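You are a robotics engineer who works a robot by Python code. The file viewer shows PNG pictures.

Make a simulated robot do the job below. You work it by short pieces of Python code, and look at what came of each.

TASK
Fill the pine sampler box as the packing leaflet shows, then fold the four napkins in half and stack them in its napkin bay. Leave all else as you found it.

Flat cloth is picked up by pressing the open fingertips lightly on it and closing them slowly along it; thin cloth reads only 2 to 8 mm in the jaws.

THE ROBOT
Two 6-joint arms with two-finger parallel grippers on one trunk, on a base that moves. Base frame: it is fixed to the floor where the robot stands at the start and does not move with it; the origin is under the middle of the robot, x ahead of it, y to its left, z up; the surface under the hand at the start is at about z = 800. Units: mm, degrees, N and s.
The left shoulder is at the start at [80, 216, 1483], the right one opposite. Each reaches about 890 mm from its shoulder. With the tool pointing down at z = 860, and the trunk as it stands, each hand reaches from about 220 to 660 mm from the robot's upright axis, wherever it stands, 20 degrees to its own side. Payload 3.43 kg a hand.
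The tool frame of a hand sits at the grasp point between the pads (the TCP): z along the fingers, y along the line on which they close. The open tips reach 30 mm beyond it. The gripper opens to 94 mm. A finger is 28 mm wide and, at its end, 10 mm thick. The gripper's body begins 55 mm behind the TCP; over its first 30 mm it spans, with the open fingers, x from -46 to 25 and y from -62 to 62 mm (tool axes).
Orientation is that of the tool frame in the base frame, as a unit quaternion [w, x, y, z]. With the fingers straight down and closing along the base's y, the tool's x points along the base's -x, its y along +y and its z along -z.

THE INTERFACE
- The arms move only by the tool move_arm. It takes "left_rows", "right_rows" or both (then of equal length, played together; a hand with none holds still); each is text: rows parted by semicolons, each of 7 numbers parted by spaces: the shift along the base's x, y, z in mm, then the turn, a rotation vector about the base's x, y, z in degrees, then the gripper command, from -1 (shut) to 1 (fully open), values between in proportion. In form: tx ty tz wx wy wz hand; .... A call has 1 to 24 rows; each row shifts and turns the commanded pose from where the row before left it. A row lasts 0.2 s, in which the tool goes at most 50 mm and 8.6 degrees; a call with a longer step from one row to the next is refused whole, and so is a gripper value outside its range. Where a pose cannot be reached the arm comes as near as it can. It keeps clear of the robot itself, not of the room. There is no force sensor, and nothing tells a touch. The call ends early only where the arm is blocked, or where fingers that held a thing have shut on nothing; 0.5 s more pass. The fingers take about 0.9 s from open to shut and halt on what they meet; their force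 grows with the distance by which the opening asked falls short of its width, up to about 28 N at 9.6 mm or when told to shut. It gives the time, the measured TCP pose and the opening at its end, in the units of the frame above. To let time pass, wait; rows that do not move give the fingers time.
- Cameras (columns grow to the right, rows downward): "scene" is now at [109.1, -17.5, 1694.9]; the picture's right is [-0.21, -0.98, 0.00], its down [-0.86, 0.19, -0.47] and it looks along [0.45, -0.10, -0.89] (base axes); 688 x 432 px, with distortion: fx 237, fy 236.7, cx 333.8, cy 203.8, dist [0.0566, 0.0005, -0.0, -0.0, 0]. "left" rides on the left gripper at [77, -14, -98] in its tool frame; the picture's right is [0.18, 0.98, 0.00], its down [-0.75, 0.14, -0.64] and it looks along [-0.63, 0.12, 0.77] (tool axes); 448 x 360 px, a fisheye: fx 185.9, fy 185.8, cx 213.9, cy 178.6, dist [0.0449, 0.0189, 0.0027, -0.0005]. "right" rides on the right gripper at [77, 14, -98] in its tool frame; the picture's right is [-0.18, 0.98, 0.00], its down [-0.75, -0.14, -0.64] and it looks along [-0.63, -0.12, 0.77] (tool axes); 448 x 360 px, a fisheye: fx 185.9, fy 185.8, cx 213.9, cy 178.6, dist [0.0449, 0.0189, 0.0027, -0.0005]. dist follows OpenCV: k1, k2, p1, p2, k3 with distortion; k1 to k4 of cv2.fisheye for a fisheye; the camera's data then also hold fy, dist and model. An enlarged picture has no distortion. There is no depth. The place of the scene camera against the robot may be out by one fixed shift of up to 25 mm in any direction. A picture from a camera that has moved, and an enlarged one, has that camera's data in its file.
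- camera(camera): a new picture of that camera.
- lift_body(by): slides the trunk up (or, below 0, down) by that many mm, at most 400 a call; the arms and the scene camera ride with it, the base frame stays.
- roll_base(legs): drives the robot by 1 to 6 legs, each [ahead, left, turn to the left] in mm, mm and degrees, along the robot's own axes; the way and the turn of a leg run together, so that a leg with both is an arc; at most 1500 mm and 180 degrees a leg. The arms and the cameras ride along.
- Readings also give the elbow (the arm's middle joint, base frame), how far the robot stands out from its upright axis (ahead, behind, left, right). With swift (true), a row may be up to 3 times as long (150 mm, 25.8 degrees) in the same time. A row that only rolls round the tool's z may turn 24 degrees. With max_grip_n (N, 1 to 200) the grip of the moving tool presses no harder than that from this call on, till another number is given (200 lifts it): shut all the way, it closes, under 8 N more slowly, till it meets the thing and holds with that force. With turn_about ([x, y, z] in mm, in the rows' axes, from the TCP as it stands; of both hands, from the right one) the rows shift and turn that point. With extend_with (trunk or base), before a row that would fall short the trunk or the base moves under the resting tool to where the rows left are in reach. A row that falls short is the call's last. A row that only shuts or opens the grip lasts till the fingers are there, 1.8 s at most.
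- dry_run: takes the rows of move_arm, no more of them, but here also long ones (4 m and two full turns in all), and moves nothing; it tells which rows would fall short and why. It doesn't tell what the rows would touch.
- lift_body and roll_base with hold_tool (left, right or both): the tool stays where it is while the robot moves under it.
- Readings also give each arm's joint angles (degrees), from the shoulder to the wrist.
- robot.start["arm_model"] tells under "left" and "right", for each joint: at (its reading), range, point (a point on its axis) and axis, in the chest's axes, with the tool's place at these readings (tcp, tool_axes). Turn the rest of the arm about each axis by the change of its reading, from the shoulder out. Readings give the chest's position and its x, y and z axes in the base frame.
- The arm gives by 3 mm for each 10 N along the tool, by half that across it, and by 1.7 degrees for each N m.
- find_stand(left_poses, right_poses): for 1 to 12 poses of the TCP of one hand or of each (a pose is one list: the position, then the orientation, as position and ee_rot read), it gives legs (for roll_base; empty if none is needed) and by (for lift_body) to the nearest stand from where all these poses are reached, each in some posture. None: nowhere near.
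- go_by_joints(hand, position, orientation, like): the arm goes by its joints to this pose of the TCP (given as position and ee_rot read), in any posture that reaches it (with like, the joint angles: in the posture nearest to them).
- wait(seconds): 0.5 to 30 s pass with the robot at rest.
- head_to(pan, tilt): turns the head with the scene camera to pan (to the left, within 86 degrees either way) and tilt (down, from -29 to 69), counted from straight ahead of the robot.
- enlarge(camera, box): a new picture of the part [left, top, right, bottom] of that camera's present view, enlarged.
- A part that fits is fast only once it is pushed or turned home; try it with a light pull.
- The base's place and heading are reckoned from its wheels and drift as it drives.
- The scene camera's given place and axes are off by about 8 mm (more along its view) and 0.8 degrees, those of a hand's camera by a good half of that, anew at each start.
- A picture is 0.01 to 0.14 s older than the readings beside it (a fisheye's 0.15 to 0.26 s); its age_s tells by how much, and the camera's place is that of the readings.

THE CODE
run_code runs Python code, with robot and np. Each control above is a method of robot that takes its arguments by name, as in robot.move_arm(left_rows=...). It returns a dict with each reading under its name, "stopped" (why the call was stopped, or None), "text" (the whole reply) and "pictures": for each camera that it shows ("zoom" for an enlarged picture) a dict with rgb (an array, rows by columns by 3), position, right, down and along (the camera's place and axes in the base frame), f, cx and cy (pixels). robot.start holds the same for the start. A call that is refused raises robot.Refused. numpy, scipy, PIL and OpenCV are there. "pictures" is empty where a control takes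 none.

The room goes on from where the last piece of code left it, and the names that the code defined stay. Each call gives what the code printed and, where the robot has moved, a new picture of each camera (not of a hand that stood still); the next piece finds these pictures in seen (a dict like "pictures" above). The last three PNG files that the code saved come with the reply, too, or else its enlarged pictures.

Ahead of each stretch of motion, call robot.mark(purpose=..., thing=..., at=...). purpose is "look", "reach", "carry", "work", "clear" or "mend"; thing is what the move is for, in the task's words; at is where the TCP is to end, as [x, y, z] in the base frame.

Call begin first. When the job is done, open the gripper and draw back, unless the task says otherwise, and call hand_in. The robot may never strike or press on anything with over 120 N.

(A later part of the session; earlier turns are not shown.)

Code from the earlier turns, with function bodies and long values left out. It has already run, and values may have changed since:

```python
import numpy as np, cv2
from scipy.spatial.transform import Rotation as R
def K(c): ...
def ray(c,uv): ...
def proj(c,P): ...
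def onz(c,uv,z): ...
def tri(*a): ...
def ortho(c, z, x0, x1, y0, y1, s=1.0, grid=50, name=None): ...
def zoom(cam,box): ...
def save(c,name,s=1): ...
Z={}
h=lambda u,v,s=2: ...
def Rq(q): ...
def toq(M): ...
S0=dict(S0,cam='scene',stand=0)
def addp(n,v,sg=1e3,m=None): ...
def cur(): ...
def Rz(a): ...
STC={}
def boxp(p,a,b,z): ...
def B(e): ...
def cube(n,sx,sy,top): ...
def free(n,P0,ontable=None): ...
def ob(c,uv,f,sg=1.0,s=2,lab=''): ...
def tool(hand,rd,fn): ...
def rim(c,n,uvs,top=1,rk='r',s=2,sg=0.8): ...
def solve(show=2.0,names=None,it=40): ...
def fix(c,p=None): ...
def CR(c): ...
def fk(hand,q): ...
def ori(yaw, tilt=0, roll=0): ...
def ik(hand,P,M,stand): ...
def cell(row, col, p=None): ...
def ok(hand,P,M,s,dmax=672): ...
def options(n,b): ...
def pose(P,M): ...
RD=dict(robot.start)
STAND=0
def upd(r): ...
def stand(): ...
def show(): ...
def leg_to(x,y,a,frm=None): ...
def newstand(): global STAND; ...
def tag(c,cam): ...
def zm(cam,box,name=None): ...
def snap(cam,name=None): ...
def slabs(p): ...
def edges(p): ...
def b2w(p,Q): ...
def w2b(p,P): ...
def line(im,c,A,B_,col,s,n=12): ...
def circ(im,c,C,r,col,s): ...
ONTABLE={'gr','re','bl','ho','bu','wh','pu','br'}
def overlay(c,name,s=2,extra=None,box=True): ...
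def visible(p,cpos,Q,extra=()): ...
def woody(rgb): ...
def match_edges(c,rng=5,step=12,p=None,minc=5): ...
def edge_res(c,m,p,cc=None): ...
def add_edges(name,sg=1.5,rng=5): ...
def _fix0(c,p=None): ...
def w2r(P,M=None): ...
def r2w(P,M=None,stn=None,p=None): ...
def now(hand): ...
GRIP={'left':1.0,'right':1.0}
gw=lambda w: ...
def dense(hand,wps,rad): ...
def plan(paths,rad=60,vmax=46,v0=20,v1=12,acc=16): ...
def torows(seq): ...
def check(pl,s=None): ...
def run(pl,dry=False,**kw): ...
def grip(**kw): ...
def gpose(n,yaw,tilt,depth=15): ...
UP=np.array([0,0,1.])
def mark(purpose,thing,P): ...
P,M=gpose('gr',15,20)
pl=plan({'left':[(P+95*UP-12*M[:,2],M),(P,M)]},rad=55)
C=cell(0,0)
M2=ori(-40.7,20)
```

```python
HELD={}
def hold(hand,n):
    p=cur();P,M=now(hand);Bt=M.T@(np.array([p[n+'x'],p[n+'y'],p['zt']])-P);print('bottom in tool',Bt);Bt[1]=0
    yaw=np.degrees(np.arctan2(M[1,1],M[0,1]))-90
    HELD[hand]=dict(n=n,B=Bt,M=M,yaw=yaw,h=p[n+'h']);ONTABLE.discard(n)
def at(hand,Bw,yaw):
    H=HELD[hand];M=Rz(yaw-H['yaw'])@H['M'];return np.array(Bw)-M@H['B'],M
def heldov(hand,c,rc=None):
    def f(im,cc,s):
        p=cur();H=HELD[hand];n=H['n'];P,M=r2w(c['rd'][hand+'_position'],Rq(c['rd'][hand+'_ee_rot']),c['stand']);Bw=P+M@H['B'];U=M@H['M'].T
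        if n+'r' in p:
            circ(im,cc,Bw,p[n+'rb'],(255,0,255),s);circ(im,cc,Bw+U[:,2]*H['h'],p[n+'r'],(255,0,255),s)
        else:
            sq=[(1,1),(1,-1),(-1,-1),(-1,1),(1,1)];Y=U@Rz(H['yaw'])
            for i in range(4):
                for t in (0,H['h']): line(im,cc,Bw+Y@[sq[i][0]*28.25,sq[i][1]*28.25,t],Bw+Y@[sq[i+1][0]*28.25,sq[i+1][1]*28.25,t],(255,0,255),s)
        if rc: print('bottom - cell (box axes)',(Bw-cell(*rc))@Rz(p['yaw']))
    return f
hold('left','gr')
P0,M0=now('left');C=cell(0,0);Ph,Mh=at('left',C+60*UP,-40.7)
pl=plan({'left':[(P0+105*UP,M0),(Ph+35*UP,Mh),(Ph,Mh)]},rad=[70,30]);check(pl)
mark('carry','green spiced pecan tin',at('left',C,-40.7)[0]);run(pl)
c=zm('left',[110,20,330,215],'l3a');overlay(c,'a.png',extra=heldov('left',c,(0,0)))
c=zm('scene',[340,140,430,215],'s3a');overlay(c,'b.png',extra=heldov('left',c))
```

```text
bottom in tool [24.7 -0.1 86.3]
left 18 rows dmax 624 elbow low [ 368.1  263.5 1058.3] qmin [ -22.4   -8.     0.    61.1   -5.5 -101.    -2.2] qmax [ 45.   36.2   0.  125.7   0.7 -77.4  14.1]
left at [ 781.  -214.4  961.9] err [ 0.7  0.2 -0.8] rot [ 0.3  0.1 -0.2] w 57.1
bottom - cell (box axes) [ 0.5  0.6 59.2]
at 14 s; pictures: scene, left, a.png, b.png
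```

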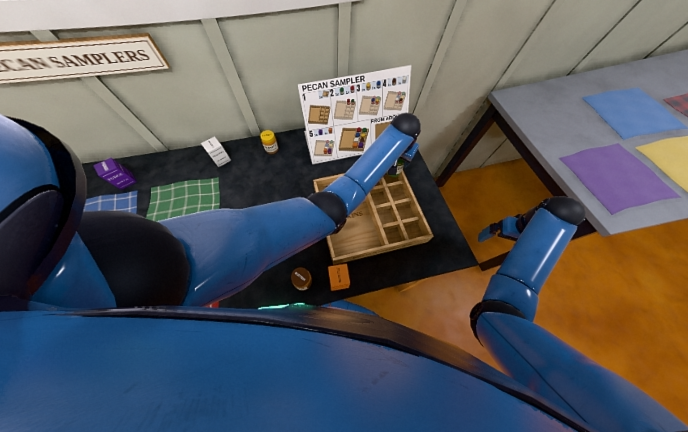

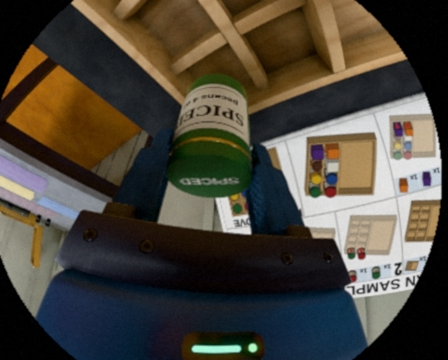

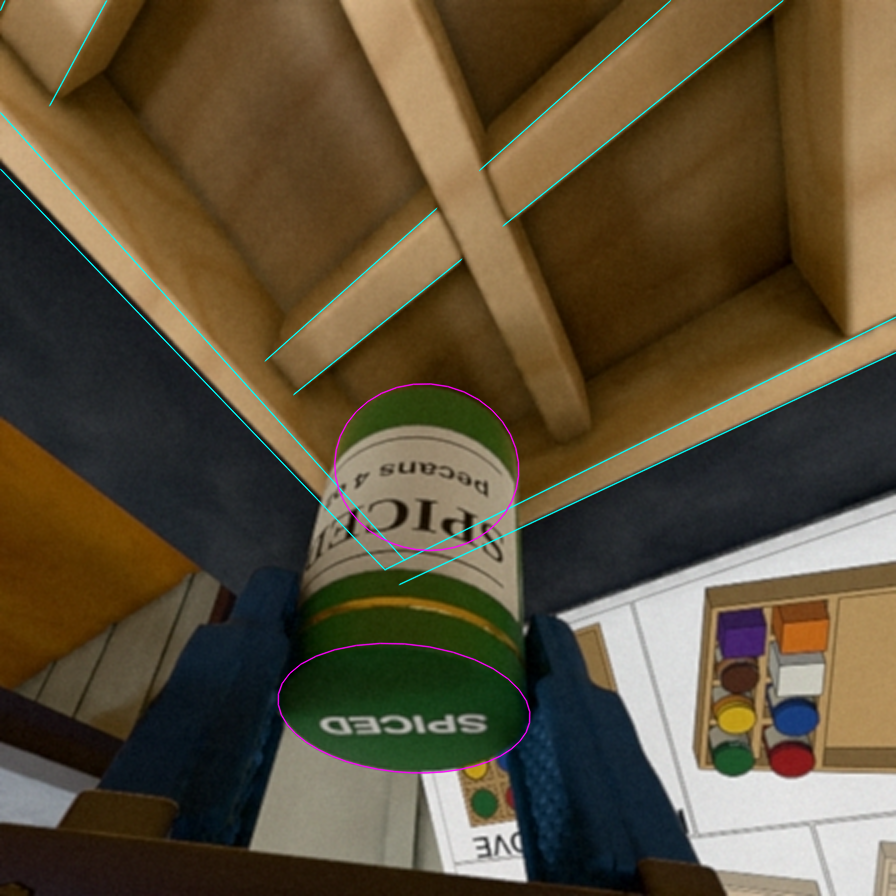

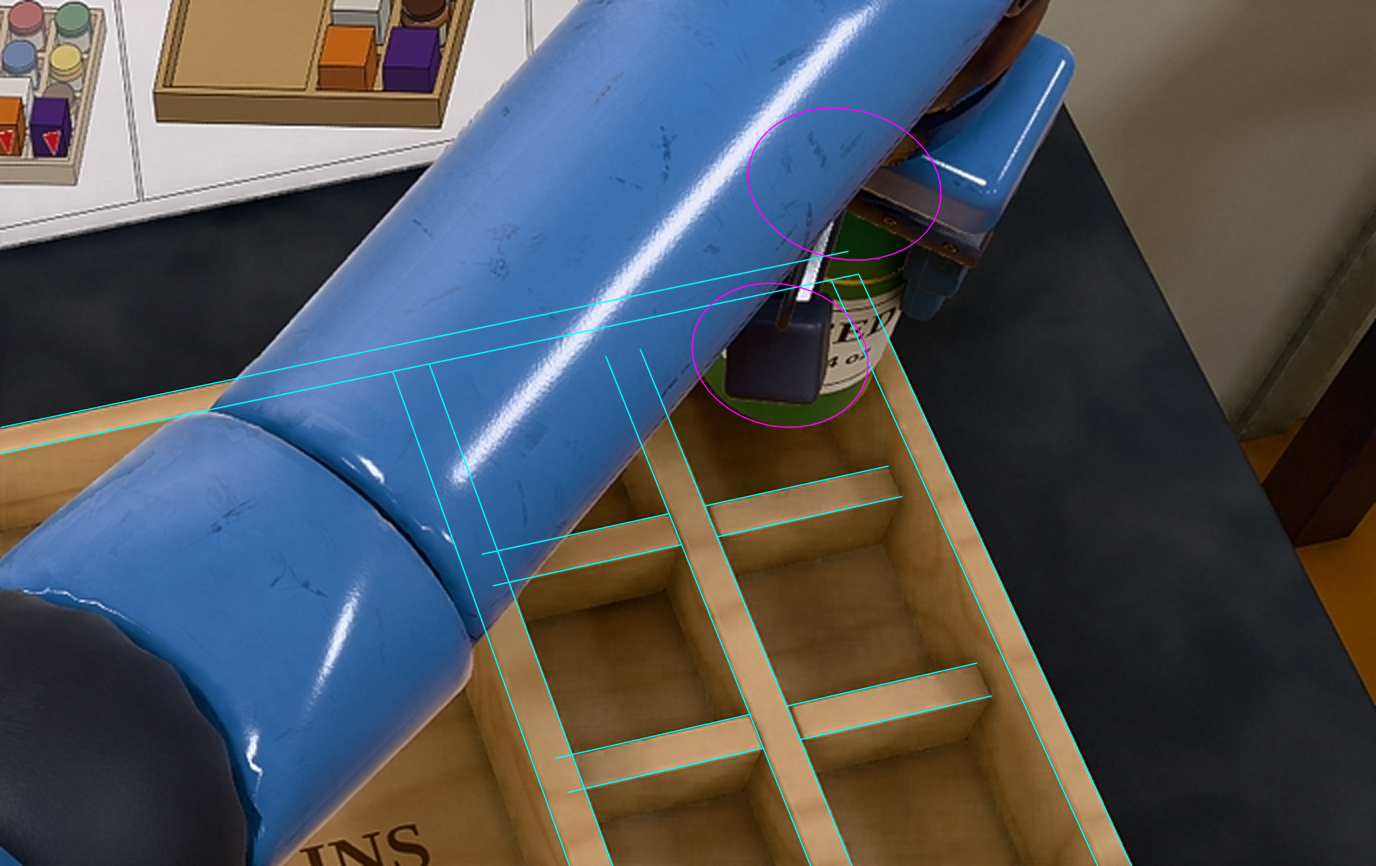

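```python
def line(im,c,A,B_,col,s,n=40):
    P=np.linspace(A,B_,n); q=(P-c['position'])@CR(c)[2]
    if c.get('model')!='fisheye': P=P[q>8]
    if len(P)<2: return
    uv=(proj(c,P)+.5)*s-.5; uv=uv[np.abs(uv).max(1)<2e4]
    if len(uv)>1: cv2.polylines(im,[np.round(uv*16).astype(np.int32)],False,col,1,cv2.LINE_AA,4)
add_edges('l3a',rng=4);snap('left','l3raw');add_edges('l3raw',rng=3)
solve(3.5,['left','zt','o','yaw','st','H'])
C=cell(0,0);Pp,Mp=at('left',C,-40.7)
pl=plan({'left':[(Pp,Mp)]},vmax=22,v0=12,v1=6);run(pl)
c=zm('left',[110,20,330,215],'l3b');overlay(c,'a.png',extra=heldov('left',c,(0,0)))
c=zm('scene',[340,140,430,215],'s3b');overlay(c,'b.png',extra=heldov('left',c))
```

```text
l3a 76 rms 1.75
l3raw 97 rms 1.02
it 1 rms 0.7951241116840801 extra 0.3967855570451482 t 1.216705560684204
left_p0=2.18±0.38, left_r0=0.25±0.04, left_p1=-2.36±0.52, left_r1=-0.22±0.03, left_p2=10.29±0.53, left_r2=0.44±0.04, ox=515.08±0.48, oy=-281.57±0.38, yaw=4.35±0.05, zt=800.50±0.78, H=57.47±0.53, Hd=39.47±0.54, Hf=10.44±0.62, st1_x=2.01±0.24, st1_y=1.69±0.33, st1_a=0.10±0.03
left at [ 782.9 -214.2  902.1] err [ 0.4 -0.2  1.7] rot [-0.3 -0.3 -0.1] w 57.1
bottom - cell (box axes) [ 0.8 -0.7  1.7]
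at 15 s; pictures: scene, left, a.png, b.png
```

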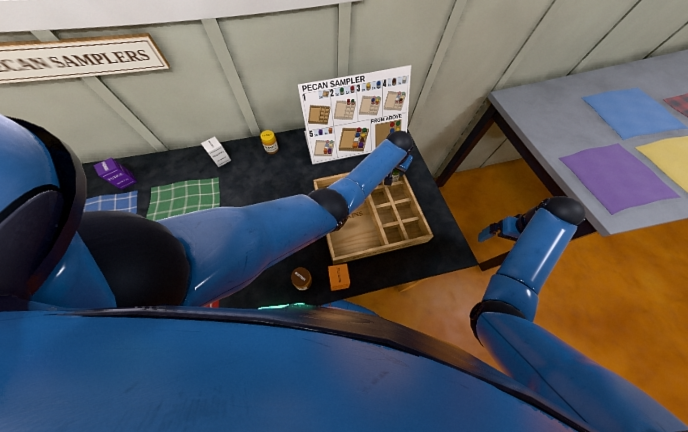

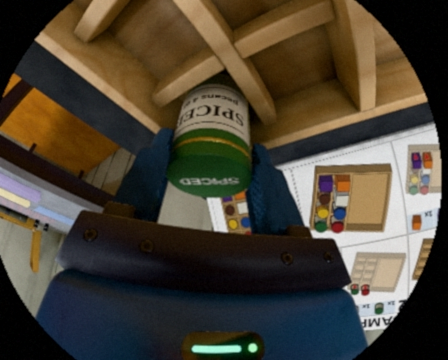

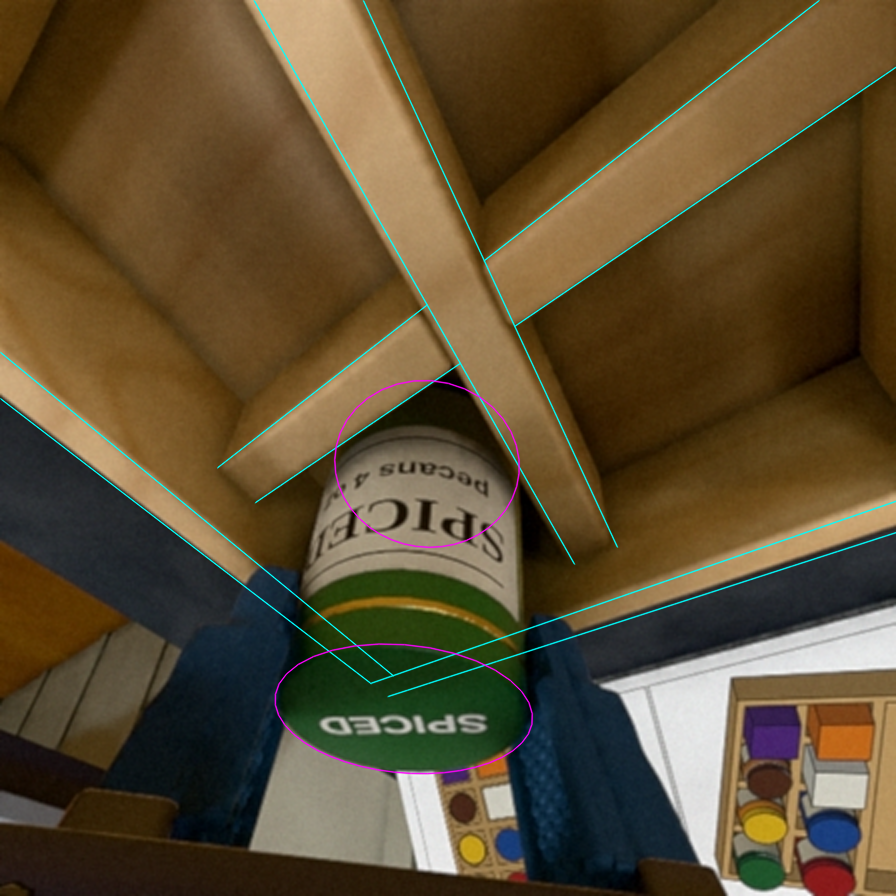

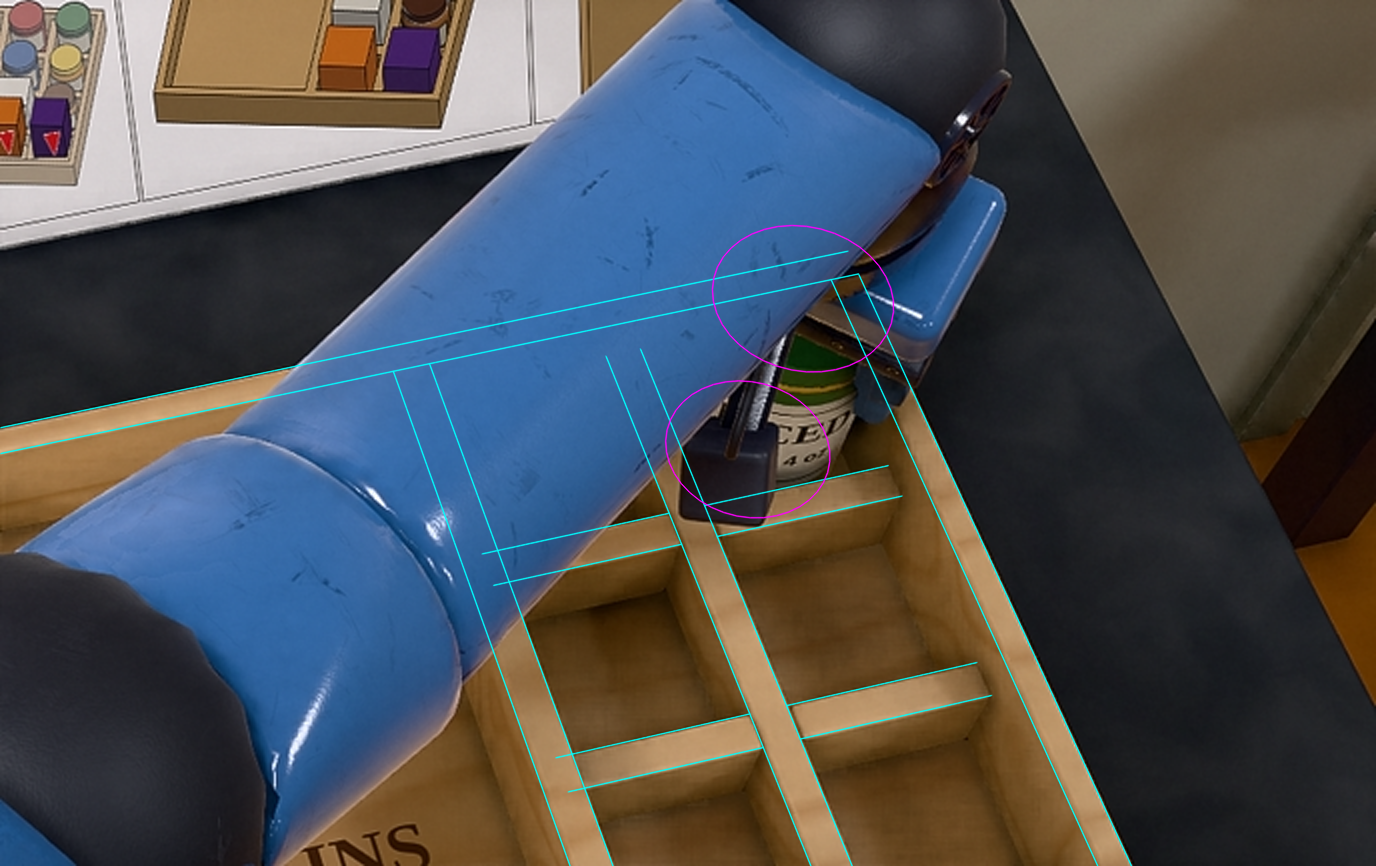

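```python
add_edges('l3b',rng=4);solve(3.5,['left','zt','o','yaw','st','H','re'])
P,M=gpose('re',-20,18)
P0,M0=now('left');GRIP['left']=gw(70)
pl=plan({'left':[(P0+75*UP,M0,gw(70)),(P+75*UP,M,gw(88)),(P,M)]},rad=[38,38]);check(pl);run(pl,dry=True)
```

```text
l3b 46 rms 1.94
it 1 rms 0.8001307198619451 extra 0.42065584631841507 t 1.2174429893493652
left_p0=2.54±0.37, left_r0=0.28±0.04, left_p1=-2.09±0.51, left_r1=-0.18±0.03, left_p2=10.99±0.46, left_r2=0.43±0.04, ox=515.77±0.43, oy=-282.17±0.36, yaw=4.31±0.05, zt=799.69±0.73, H=57.31±0.52, Hd=39.34±0.54, Hf=10.20±0.61, rex=597.91±1.02, rey=202.42±0.93, reh=87.34±1.54, rer=29.08±0.31, rerb=28.99±0.83, st1_x=2.33±0.23, st1_y=1.68±0.33, st1_a=0.10±0.03
left 16 rows dmax 653 elbow low [ 359.2  266.5 1058.6] qmin [-22.2 -29.7   0.   47.4  -3.8 -96.5  -7.1] qmax [ 14.7  37.6   0.  135.3   2.2 -64.8  10.7]
every row is in reach
at 15 s; pictures: scene
```

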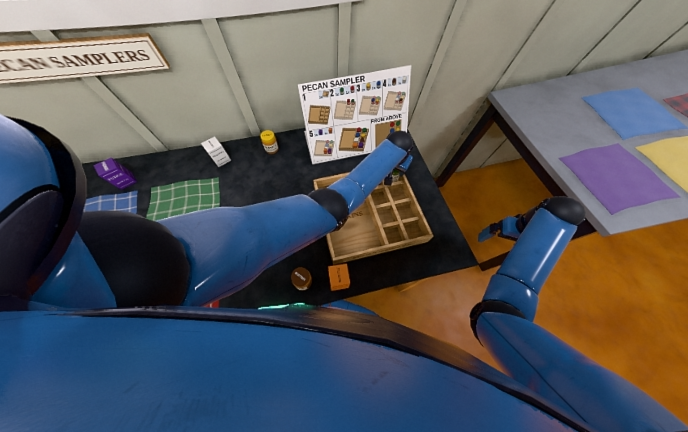

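```python
mark('clear','green spiced pecan tin',P0);grip(left=gw(70))
P0,M0=now('left')
pl=plan({'left':[(P0+85*UP,M0,gw(70)),(P+85*UP,M,gw(88)),(P,M)]},rad=[42,42])
mark('reach','red salted pecan tin',P);run(pl)
overlay(zm('left',[120,60,320,230],'l4a'),'a.png')
overlay(zm('scene',[270,150,445,300],'s4a'),'b.png')
```

```text
{'left': 70.1}
left at [593.9 203.8 885.7] err [ 0.  -0.1  0.4] rot [ 0.2 -0.3 -0. ] w 86.6
at 19 s; pictures: scene, left, a.png, b.png
```

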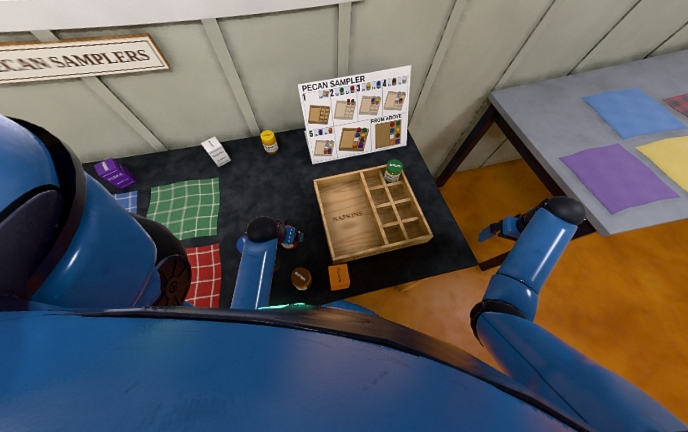

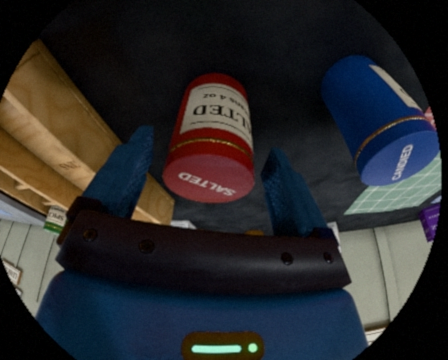

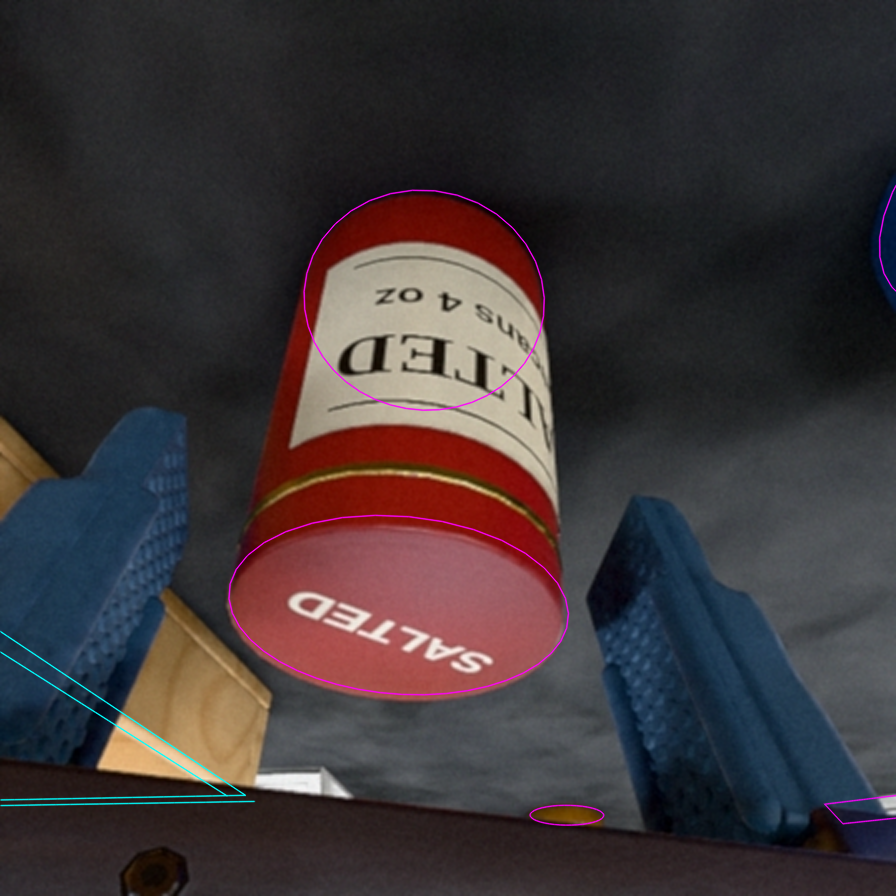

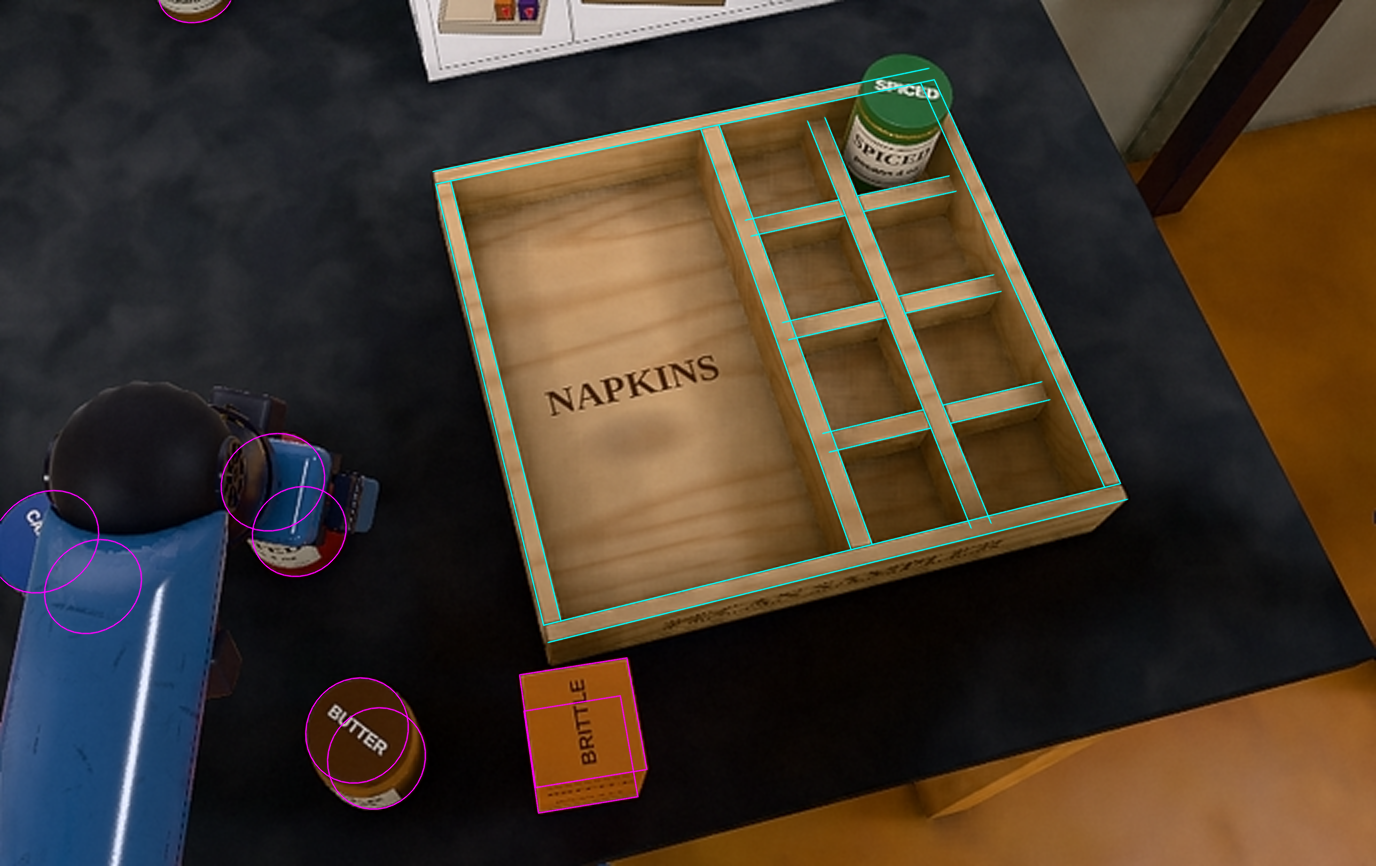

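```python
rim('l4a','re',[(228,600),(250,555),(310,527),(385,521),(470,535),(540,575),(566,620),(545,665),(485,693),(410,701),(325,686),(255,650)])
rim('l4a','re',[(325,238),(362,204),(418,193),(475,206),(520,240)],0,'rb')
solve(3.5,['left','zt','o','yaw','st','H','re'])
grip(left=-1);hold('left','re')
P0,M0=now('left');C=cell(0,1);Ph,Mh=at('left',C+60*UP,-40.7)
pl=plan({'left':[(P0+100*UP,M0),(Ph+30*UP,Mh),(Ph,Mh)]},rad=[60,30]);check(pl)
mark('carry','red salted pecan tin',at('left',C,-40.7)[0]);run(pl)
c=zm('left',[110,20,330,215],'l5a');overlay(c,'a.png',extra=heldov('left',c,(0,1)))
```

```text
it 1 rms 0.7959893650114498 extra 0.42759325969663464 t 0.91481614112854
left_p0=2.40±0.35, left_r0=0.27±0.04, left_p1=-2.09±0.51, left_r1=-0.19±0.03, left_p2=10.72±0.43, left_r2=0.41±0.03, ox=515.48±0.39, oy=-282.08±0.35, yaw=4.31±0.05, zt=800.06±0.66, H=57.27±0.51, Hd=39.31±0.52, Hf=10.20±0.60, rex=597.51±0.55, rey=201.97±0.40, reh=88.21±0.52, rer=29.08±0.13, rerb=28.68±0.32, st1_x=2.16±0.20, st1_y=1.51±0.31, st1_a=0.11±0.03
{'left': 59.5}
bottom in tool [23.  -0.8 83.2]
left 14 rows dmax 581 elbow low [ 357.7  267.  1058.4] qmin [ -17.2  -29.8    0.    76.3   -2.7 -101.2   -6.3] qmax [ 14.   26.9   0.  138.3   1.4 -77.    6.1]
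left at [ 778.5 -138.4  956.2] err [-0.4  0.8 -0.3] rot [-0.4  0.3  0.2] w 59.5
bottom - cell (box axes) [-0.9  0.2 59.7]
at 24 s; pictures: scene, left, a.png
```

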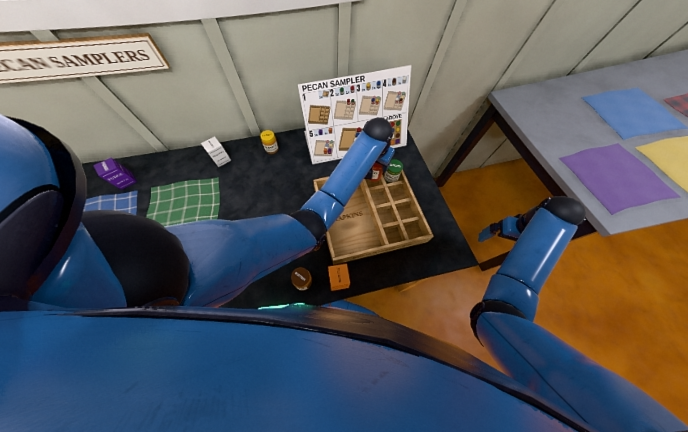

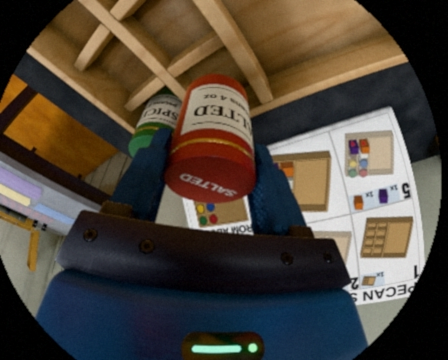

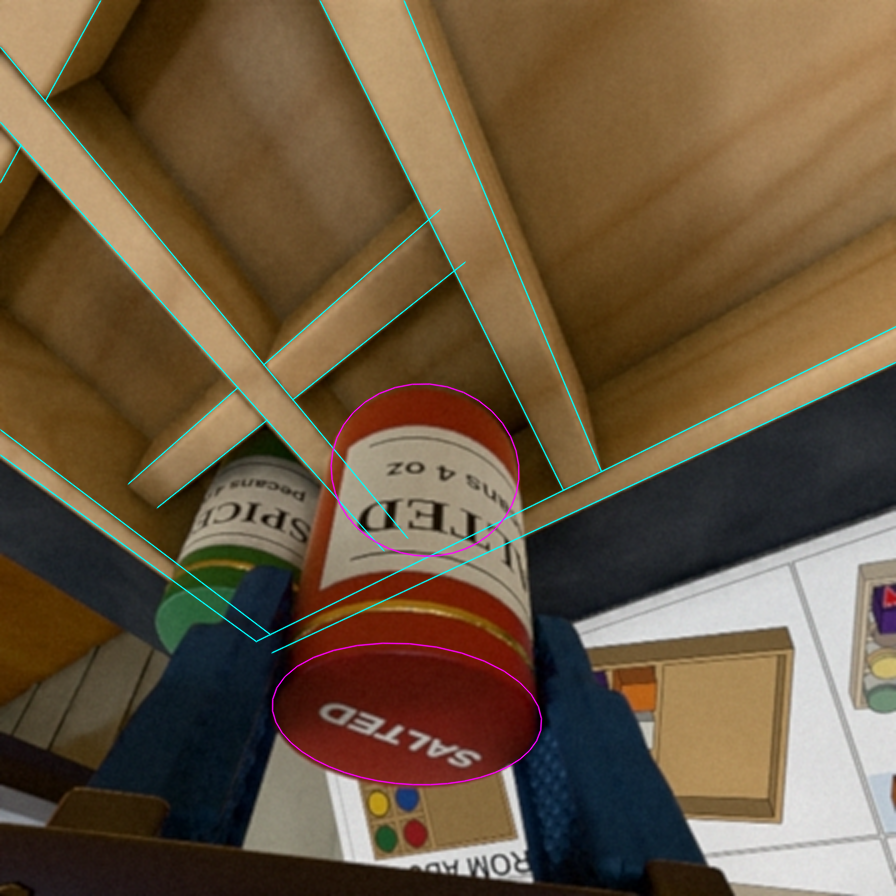

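```python
Pp,Mp=at('left',C+0.3*UP,-40.7)
run(plan({'left':[(Pp,Mp)]},vmax=22,v0=12,v1=6))
c=zm('left',[110,20,330,215],'l5b');overlay(c,'a.png',extra=heldov('left',c,(0,1)))
sc=snap('scene')
print('leaflet TL',tri((fix(S0),(260.5,69)),(fix(sc),(298.5,84))),'TR',tri((fix(S0),(359,52.5)),(fix(sc),(411,65))),onz(fix(Z['s1a']),[h(648,211),h(610,52)],800))
for t in (25,28,31,34):
    P,M=gpose('ho',-2,t,13);print(t,[ik('left',*w2r(P+z*UP,M),stand())[:2] for z in (0,60)])
```

```text
left at [ 779.4 -138.9  896.5] err [ 0.5  0.3 -0.3] rot [ 0.1 -0.2  0.2] w 59.5
bottom - cell (box axes) [0.8 0.4 0. ]
leaflet TL (array([1070.1,   85.3, 1068. ]), [1.4, 1.4]) TR (array([1099.9, -328.4, 1064. ]), [1.0, 1.0]) [[ 925.3   80.   800. ]
 [1117.5   92.5  800. ]]
25 [(array([ 26.2,  45.7,   0. ,  27.4,   0.2, -48.1,  -0.5]), np.float64(678.2296784941256)), (array([ 26.2,  40. ,   0. ,  49.4,   0.2, -64.4,  -0.4]), np.float64(648.9494155250571))]
28 [(array([ 26.2,  41.9,   0. ,  33.8,   0.3, -47.7,  -0.5]), np.float64(672.2152748641428)), (array([ 26.2,  37.6,   0. ,  52.9,   0.2, -62.4,  -0.5]), np.float64(642.1832425233101))]
31 [(array([ 26.2,  39. ,   0. ,  38.2,   0.3, -46.2,  -0.6]), np.float64(666.8695403257659)), (array([ 26.2,  35.4,   0. ,  55.7,   0.2, -60.1,  -0.5]), np.float64(636.0530001135871))]
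34 [(array([ 26.2,  36.5,   0. ,  41.5,   0.3, -44.1,  -0.6]), np.float64(662.2234831277624)), (array([ 26.2,  33.4,   0. ,  58.2,   0.3, -57.5,  -0.5]), np.float64(630.5942653476618))]
at 25 s; pictures: scene, left, a.png
```

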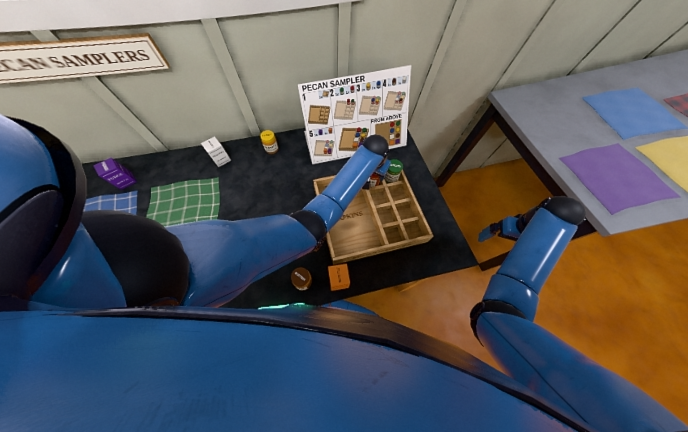

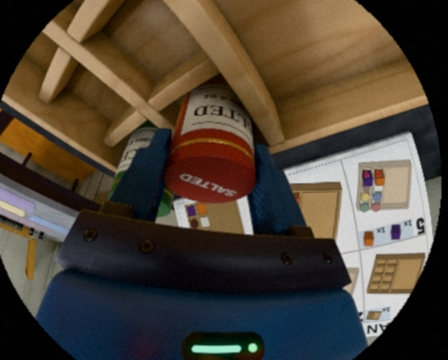

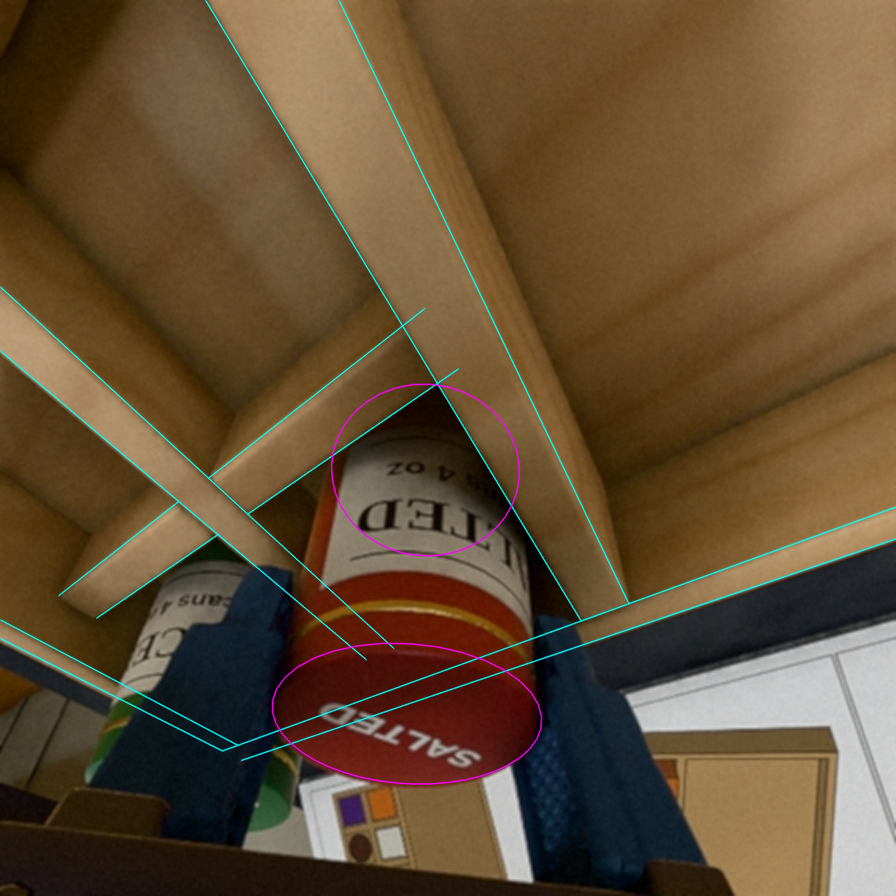

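```python
P,M=gpose('ho',-2,31,13)
P0,M0=now('left')
mark('clear','red salted pecan tin',P0);grip(left=gw(71))
P0,M0=now('left')
pl=plan({'left':[(P0+85*UP,M0,gw(71)),([900,215,975],ori(-8,28),gw(86)),(P-45*M[:,2]+15*UP,M),(P,M)]},rad=[42,80,35]);check(pl)
mark('reach','honey jar',P);run(pl)
overlay(zm('left',[120,60,320,230],'l6a'),'a.png')
overlay(zm('scene',[270,150,445,300],'s6a'),'b.png')
```

```text
{'left': 71.5}
left 16 rows dmax 667 elbow low [ 485.2  233.9 1080.3] qmin [-17.3  14.1   0.   38.2  -2.4 -89.9  -2.5] qmax [ 26.2  39.    0.   97.2   1.2 -46.2   4.7]
left at [1029.8  245.2  881.8] err [ 0.  -0.  -0.6] rot [ 0.   0.1 -0.1] w 85.4
at 30 s; pictures: scene, left, a.png, b.png
```

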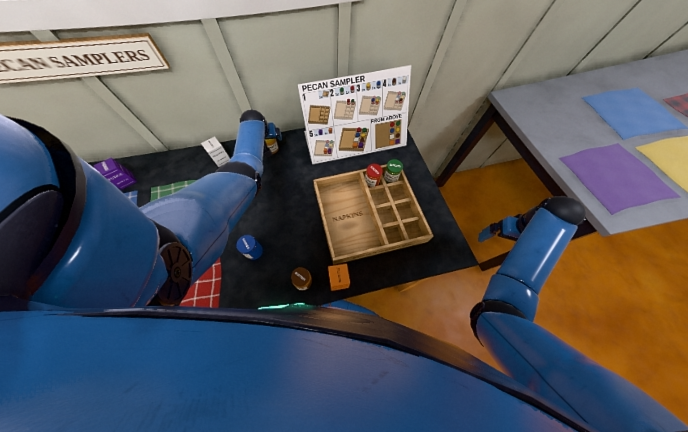

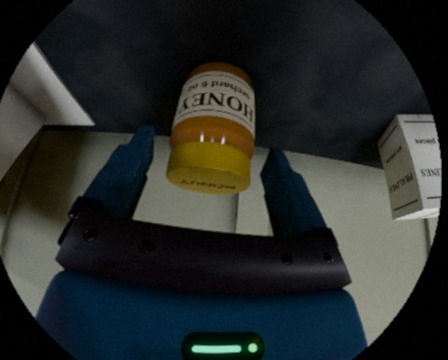

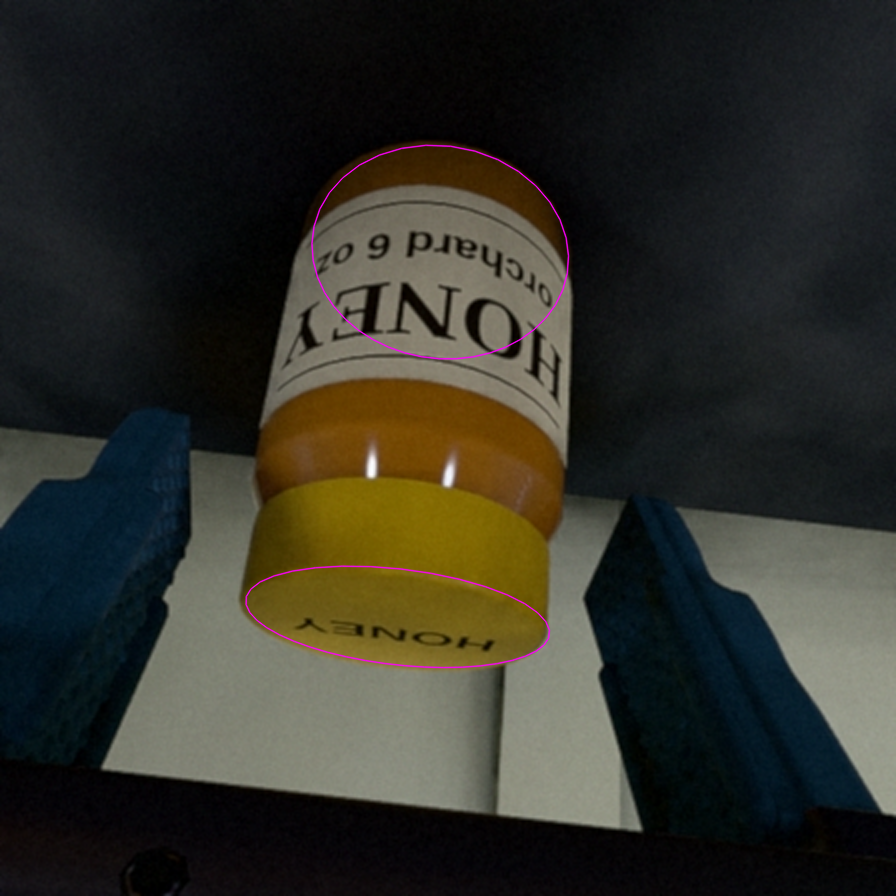

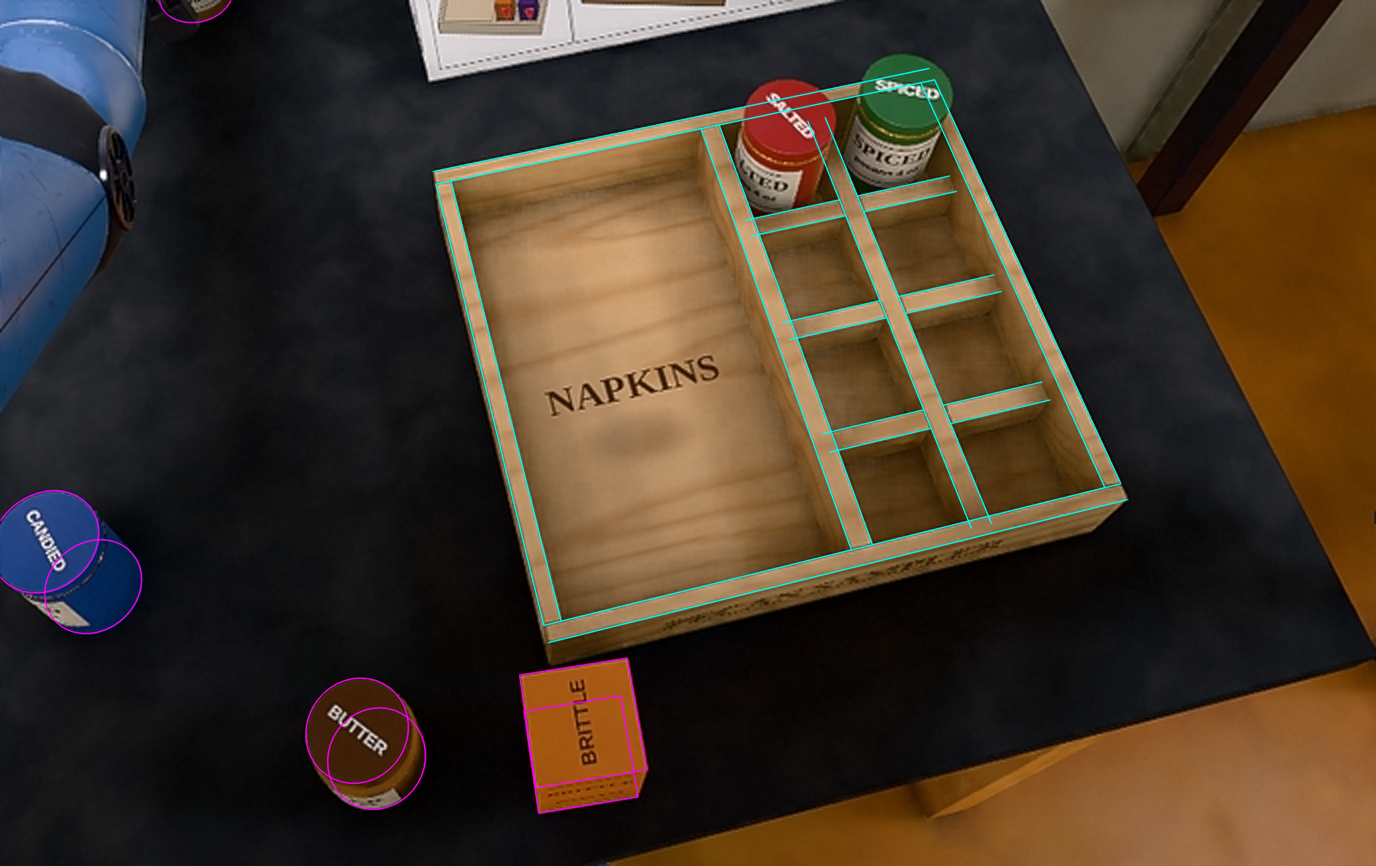

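```python
rim('l6a','ho',[(241,597),(275,572),(350,567),(440,578),(520,606),(549,638),(515,663),(440,670),(340,658),(270,632)])
rim('l6a','ho',[(318,200),(360,158),(425,141),(490,154),(545,200)],0,'rb')
solve(3.5,['left','zt','o','yaw','st','H','ho'])
grip(left=-1);hold('left','ho')
P0,M0=now('left');C=cell(1,0);Ph,Mh=at('left',C+60*UP,-40.7)
Pm,Mm=at('left',[830,190,920],-12)
pl=plan({'left':[(P0+70*UP+[-15,0,0],M0),(Pm,Mm),(Ph+55*UP,Mh),(Ph,Mh)]},rad=[45,100,40]);check(pl)
mark('carry','honey jar',at('left',C,-40.7)[0]);run(pl)
c=zm('left',[110,20,330,215],'l7a');overlay(c,'a.png',extra=heldov('left',c,(1,0)))
c=zm('scene',[350,150,440,225],'s7a');overlay(c,'b.png',extra=heldov('left',c))
```

```text
it 1 rms 0.7969807440513085 extra 0.43324110706045404 t 0.9642505645751953
left_p0=2.34±0.34, left_r0=0.27±0.04, left_p1=-2.16±0.49, left_r1=-0.19±0.03, left_p2=10.70±0.42, left_r2=0.41±0.03, ox=515.42±0.37, oy=-282.14±0.35, yaw=4.31±0.05, zt=800.41±0.62, H=56.91±0.44, Hd=38.96±0.46, Hf=9.89±0.56, hox=1035.91±0.78, hoy=244.30±0.49, hoh=83.74±0.40, hor=27.01±0.14, horb=27.87±0.36, st1_x=2.14±0.20, st1_y=1.41±0.30, st1_a=0.12±0.03
{'left': 56.6}
bottom in tool [36.9 -0.3 73.2]
left 19 rows dmax 666 elbow low [ 419.9  245.1 1063.1] qmin [-30.3   3.3   0.   38.5  -9.4 -86.6  -2.9] qmax [ 26.2  38.7   0.  114.3   1.6 -46.1  18. ]
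left at [ 705.6 -220.3  951.7] err [-0.   0.3 -0.4] rot [0.3 0.2 0.2] w 56.6
bottom - cell (box axes) [-0.2  0.8 59.6]
at 36 s; pictures: scene, left, a.png, b.png
```

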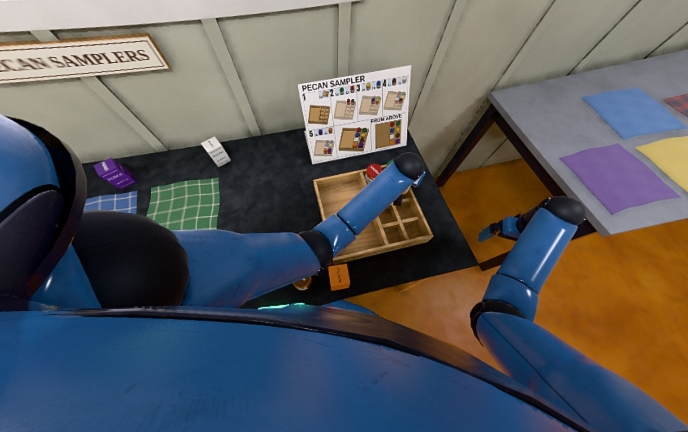

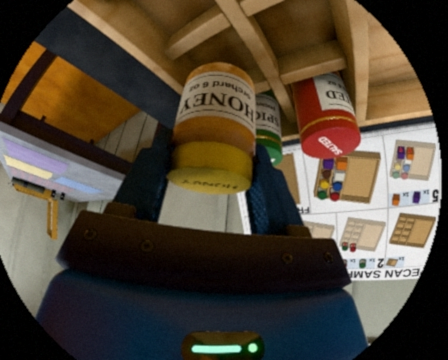

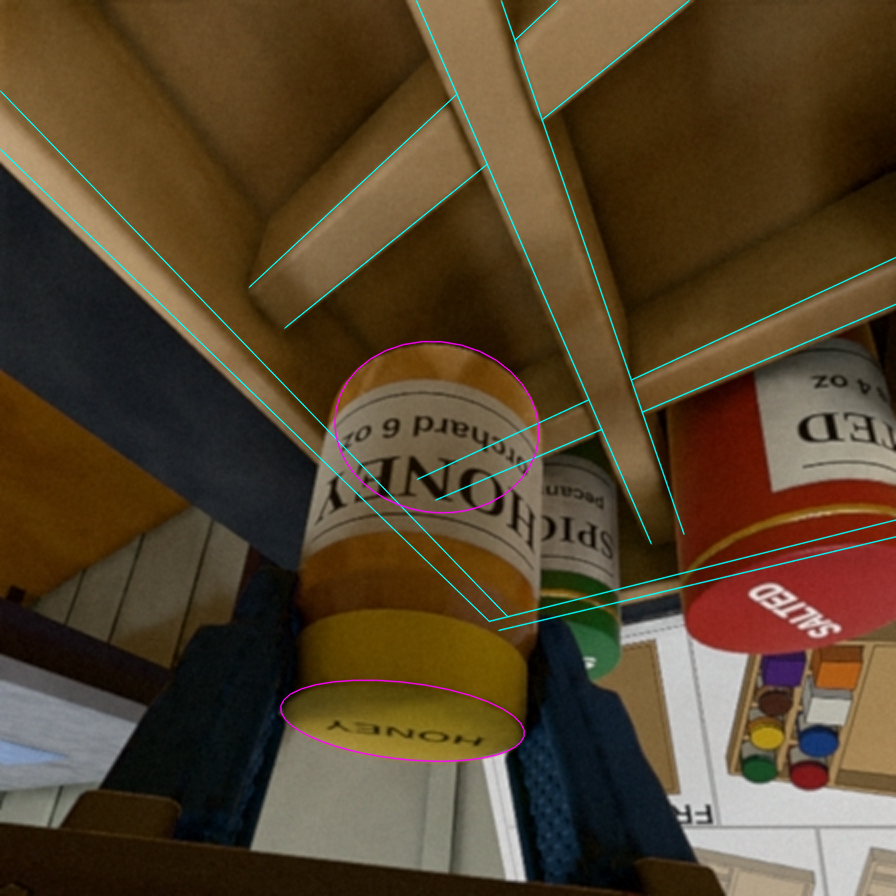

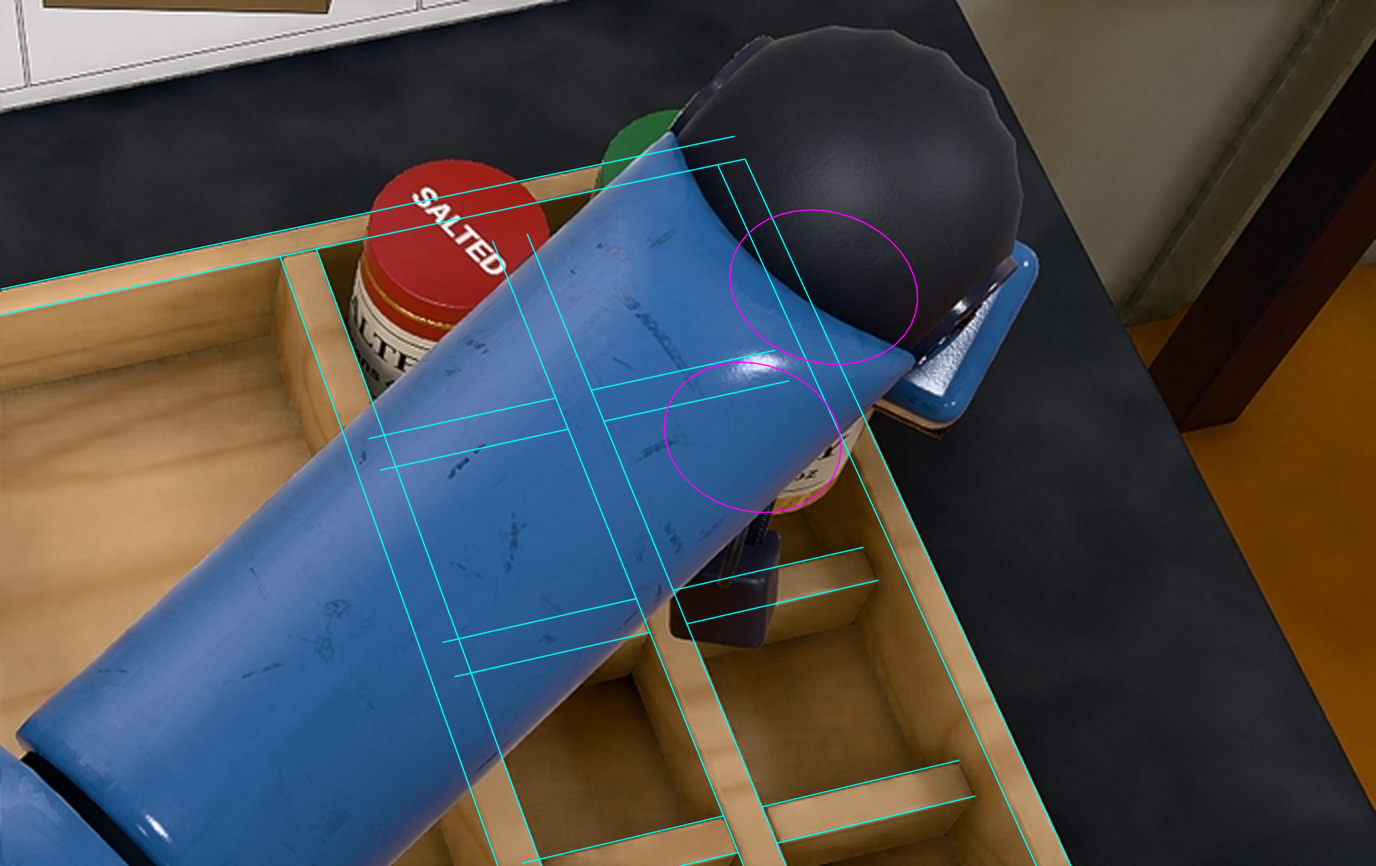

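```python
Pp,Mp=at('left',C+0.2*UP,-40.7)
run(plan({'left':[(Pp,Mp)]},vmax=22,v0=12,v1=6))
c=zm('left',[110,20,330,215],'l7b');overlay(c,'a.png',extra=heldov('left',c,(1,0)))
P,M=gpose('bl',12,18,16);P0,M0=now('left')
pl=plan({'left':[(P0+90*UP,M0,gw(66)),(P+90*UP,M,gw(88)),(P,M)]},rad=[42,42]);check(pl);run(pl,dry=True)
```

```text
left at [ 705.8 -219.9  892.3] err [0.2 0.7 0. ] rot [-0.1  0.4 -0.3] w 56.6
bottom - cell (box axes) [-0.4  0.6  0.2]
left 19 rows dmax 605 elbow low [ 363.5  263.4 1058.4] qmin [-30.  -31.9   0.   68.4 -10.6 -93.6  -6.5] qmax [ 46.1  22.3   0.  141.1   2.  -61.   26.5]
left hand would fall short: row 14, 15, 16, 17, 18, 19 (row 14: the arm would meet the robot's body; short by 33.0 mm and 3.0 degrees; no clear posture reaches the last pose from here; it does with the base 0.0 mm ahead and 100.0 to the left; it does with the tool turned by [15.0, 25.0, 7.0] degrees about the base axes; with extend_with the robot looks for a place from which the rows are in reach)
at 37 s; pictures: scene, left, a.png
```

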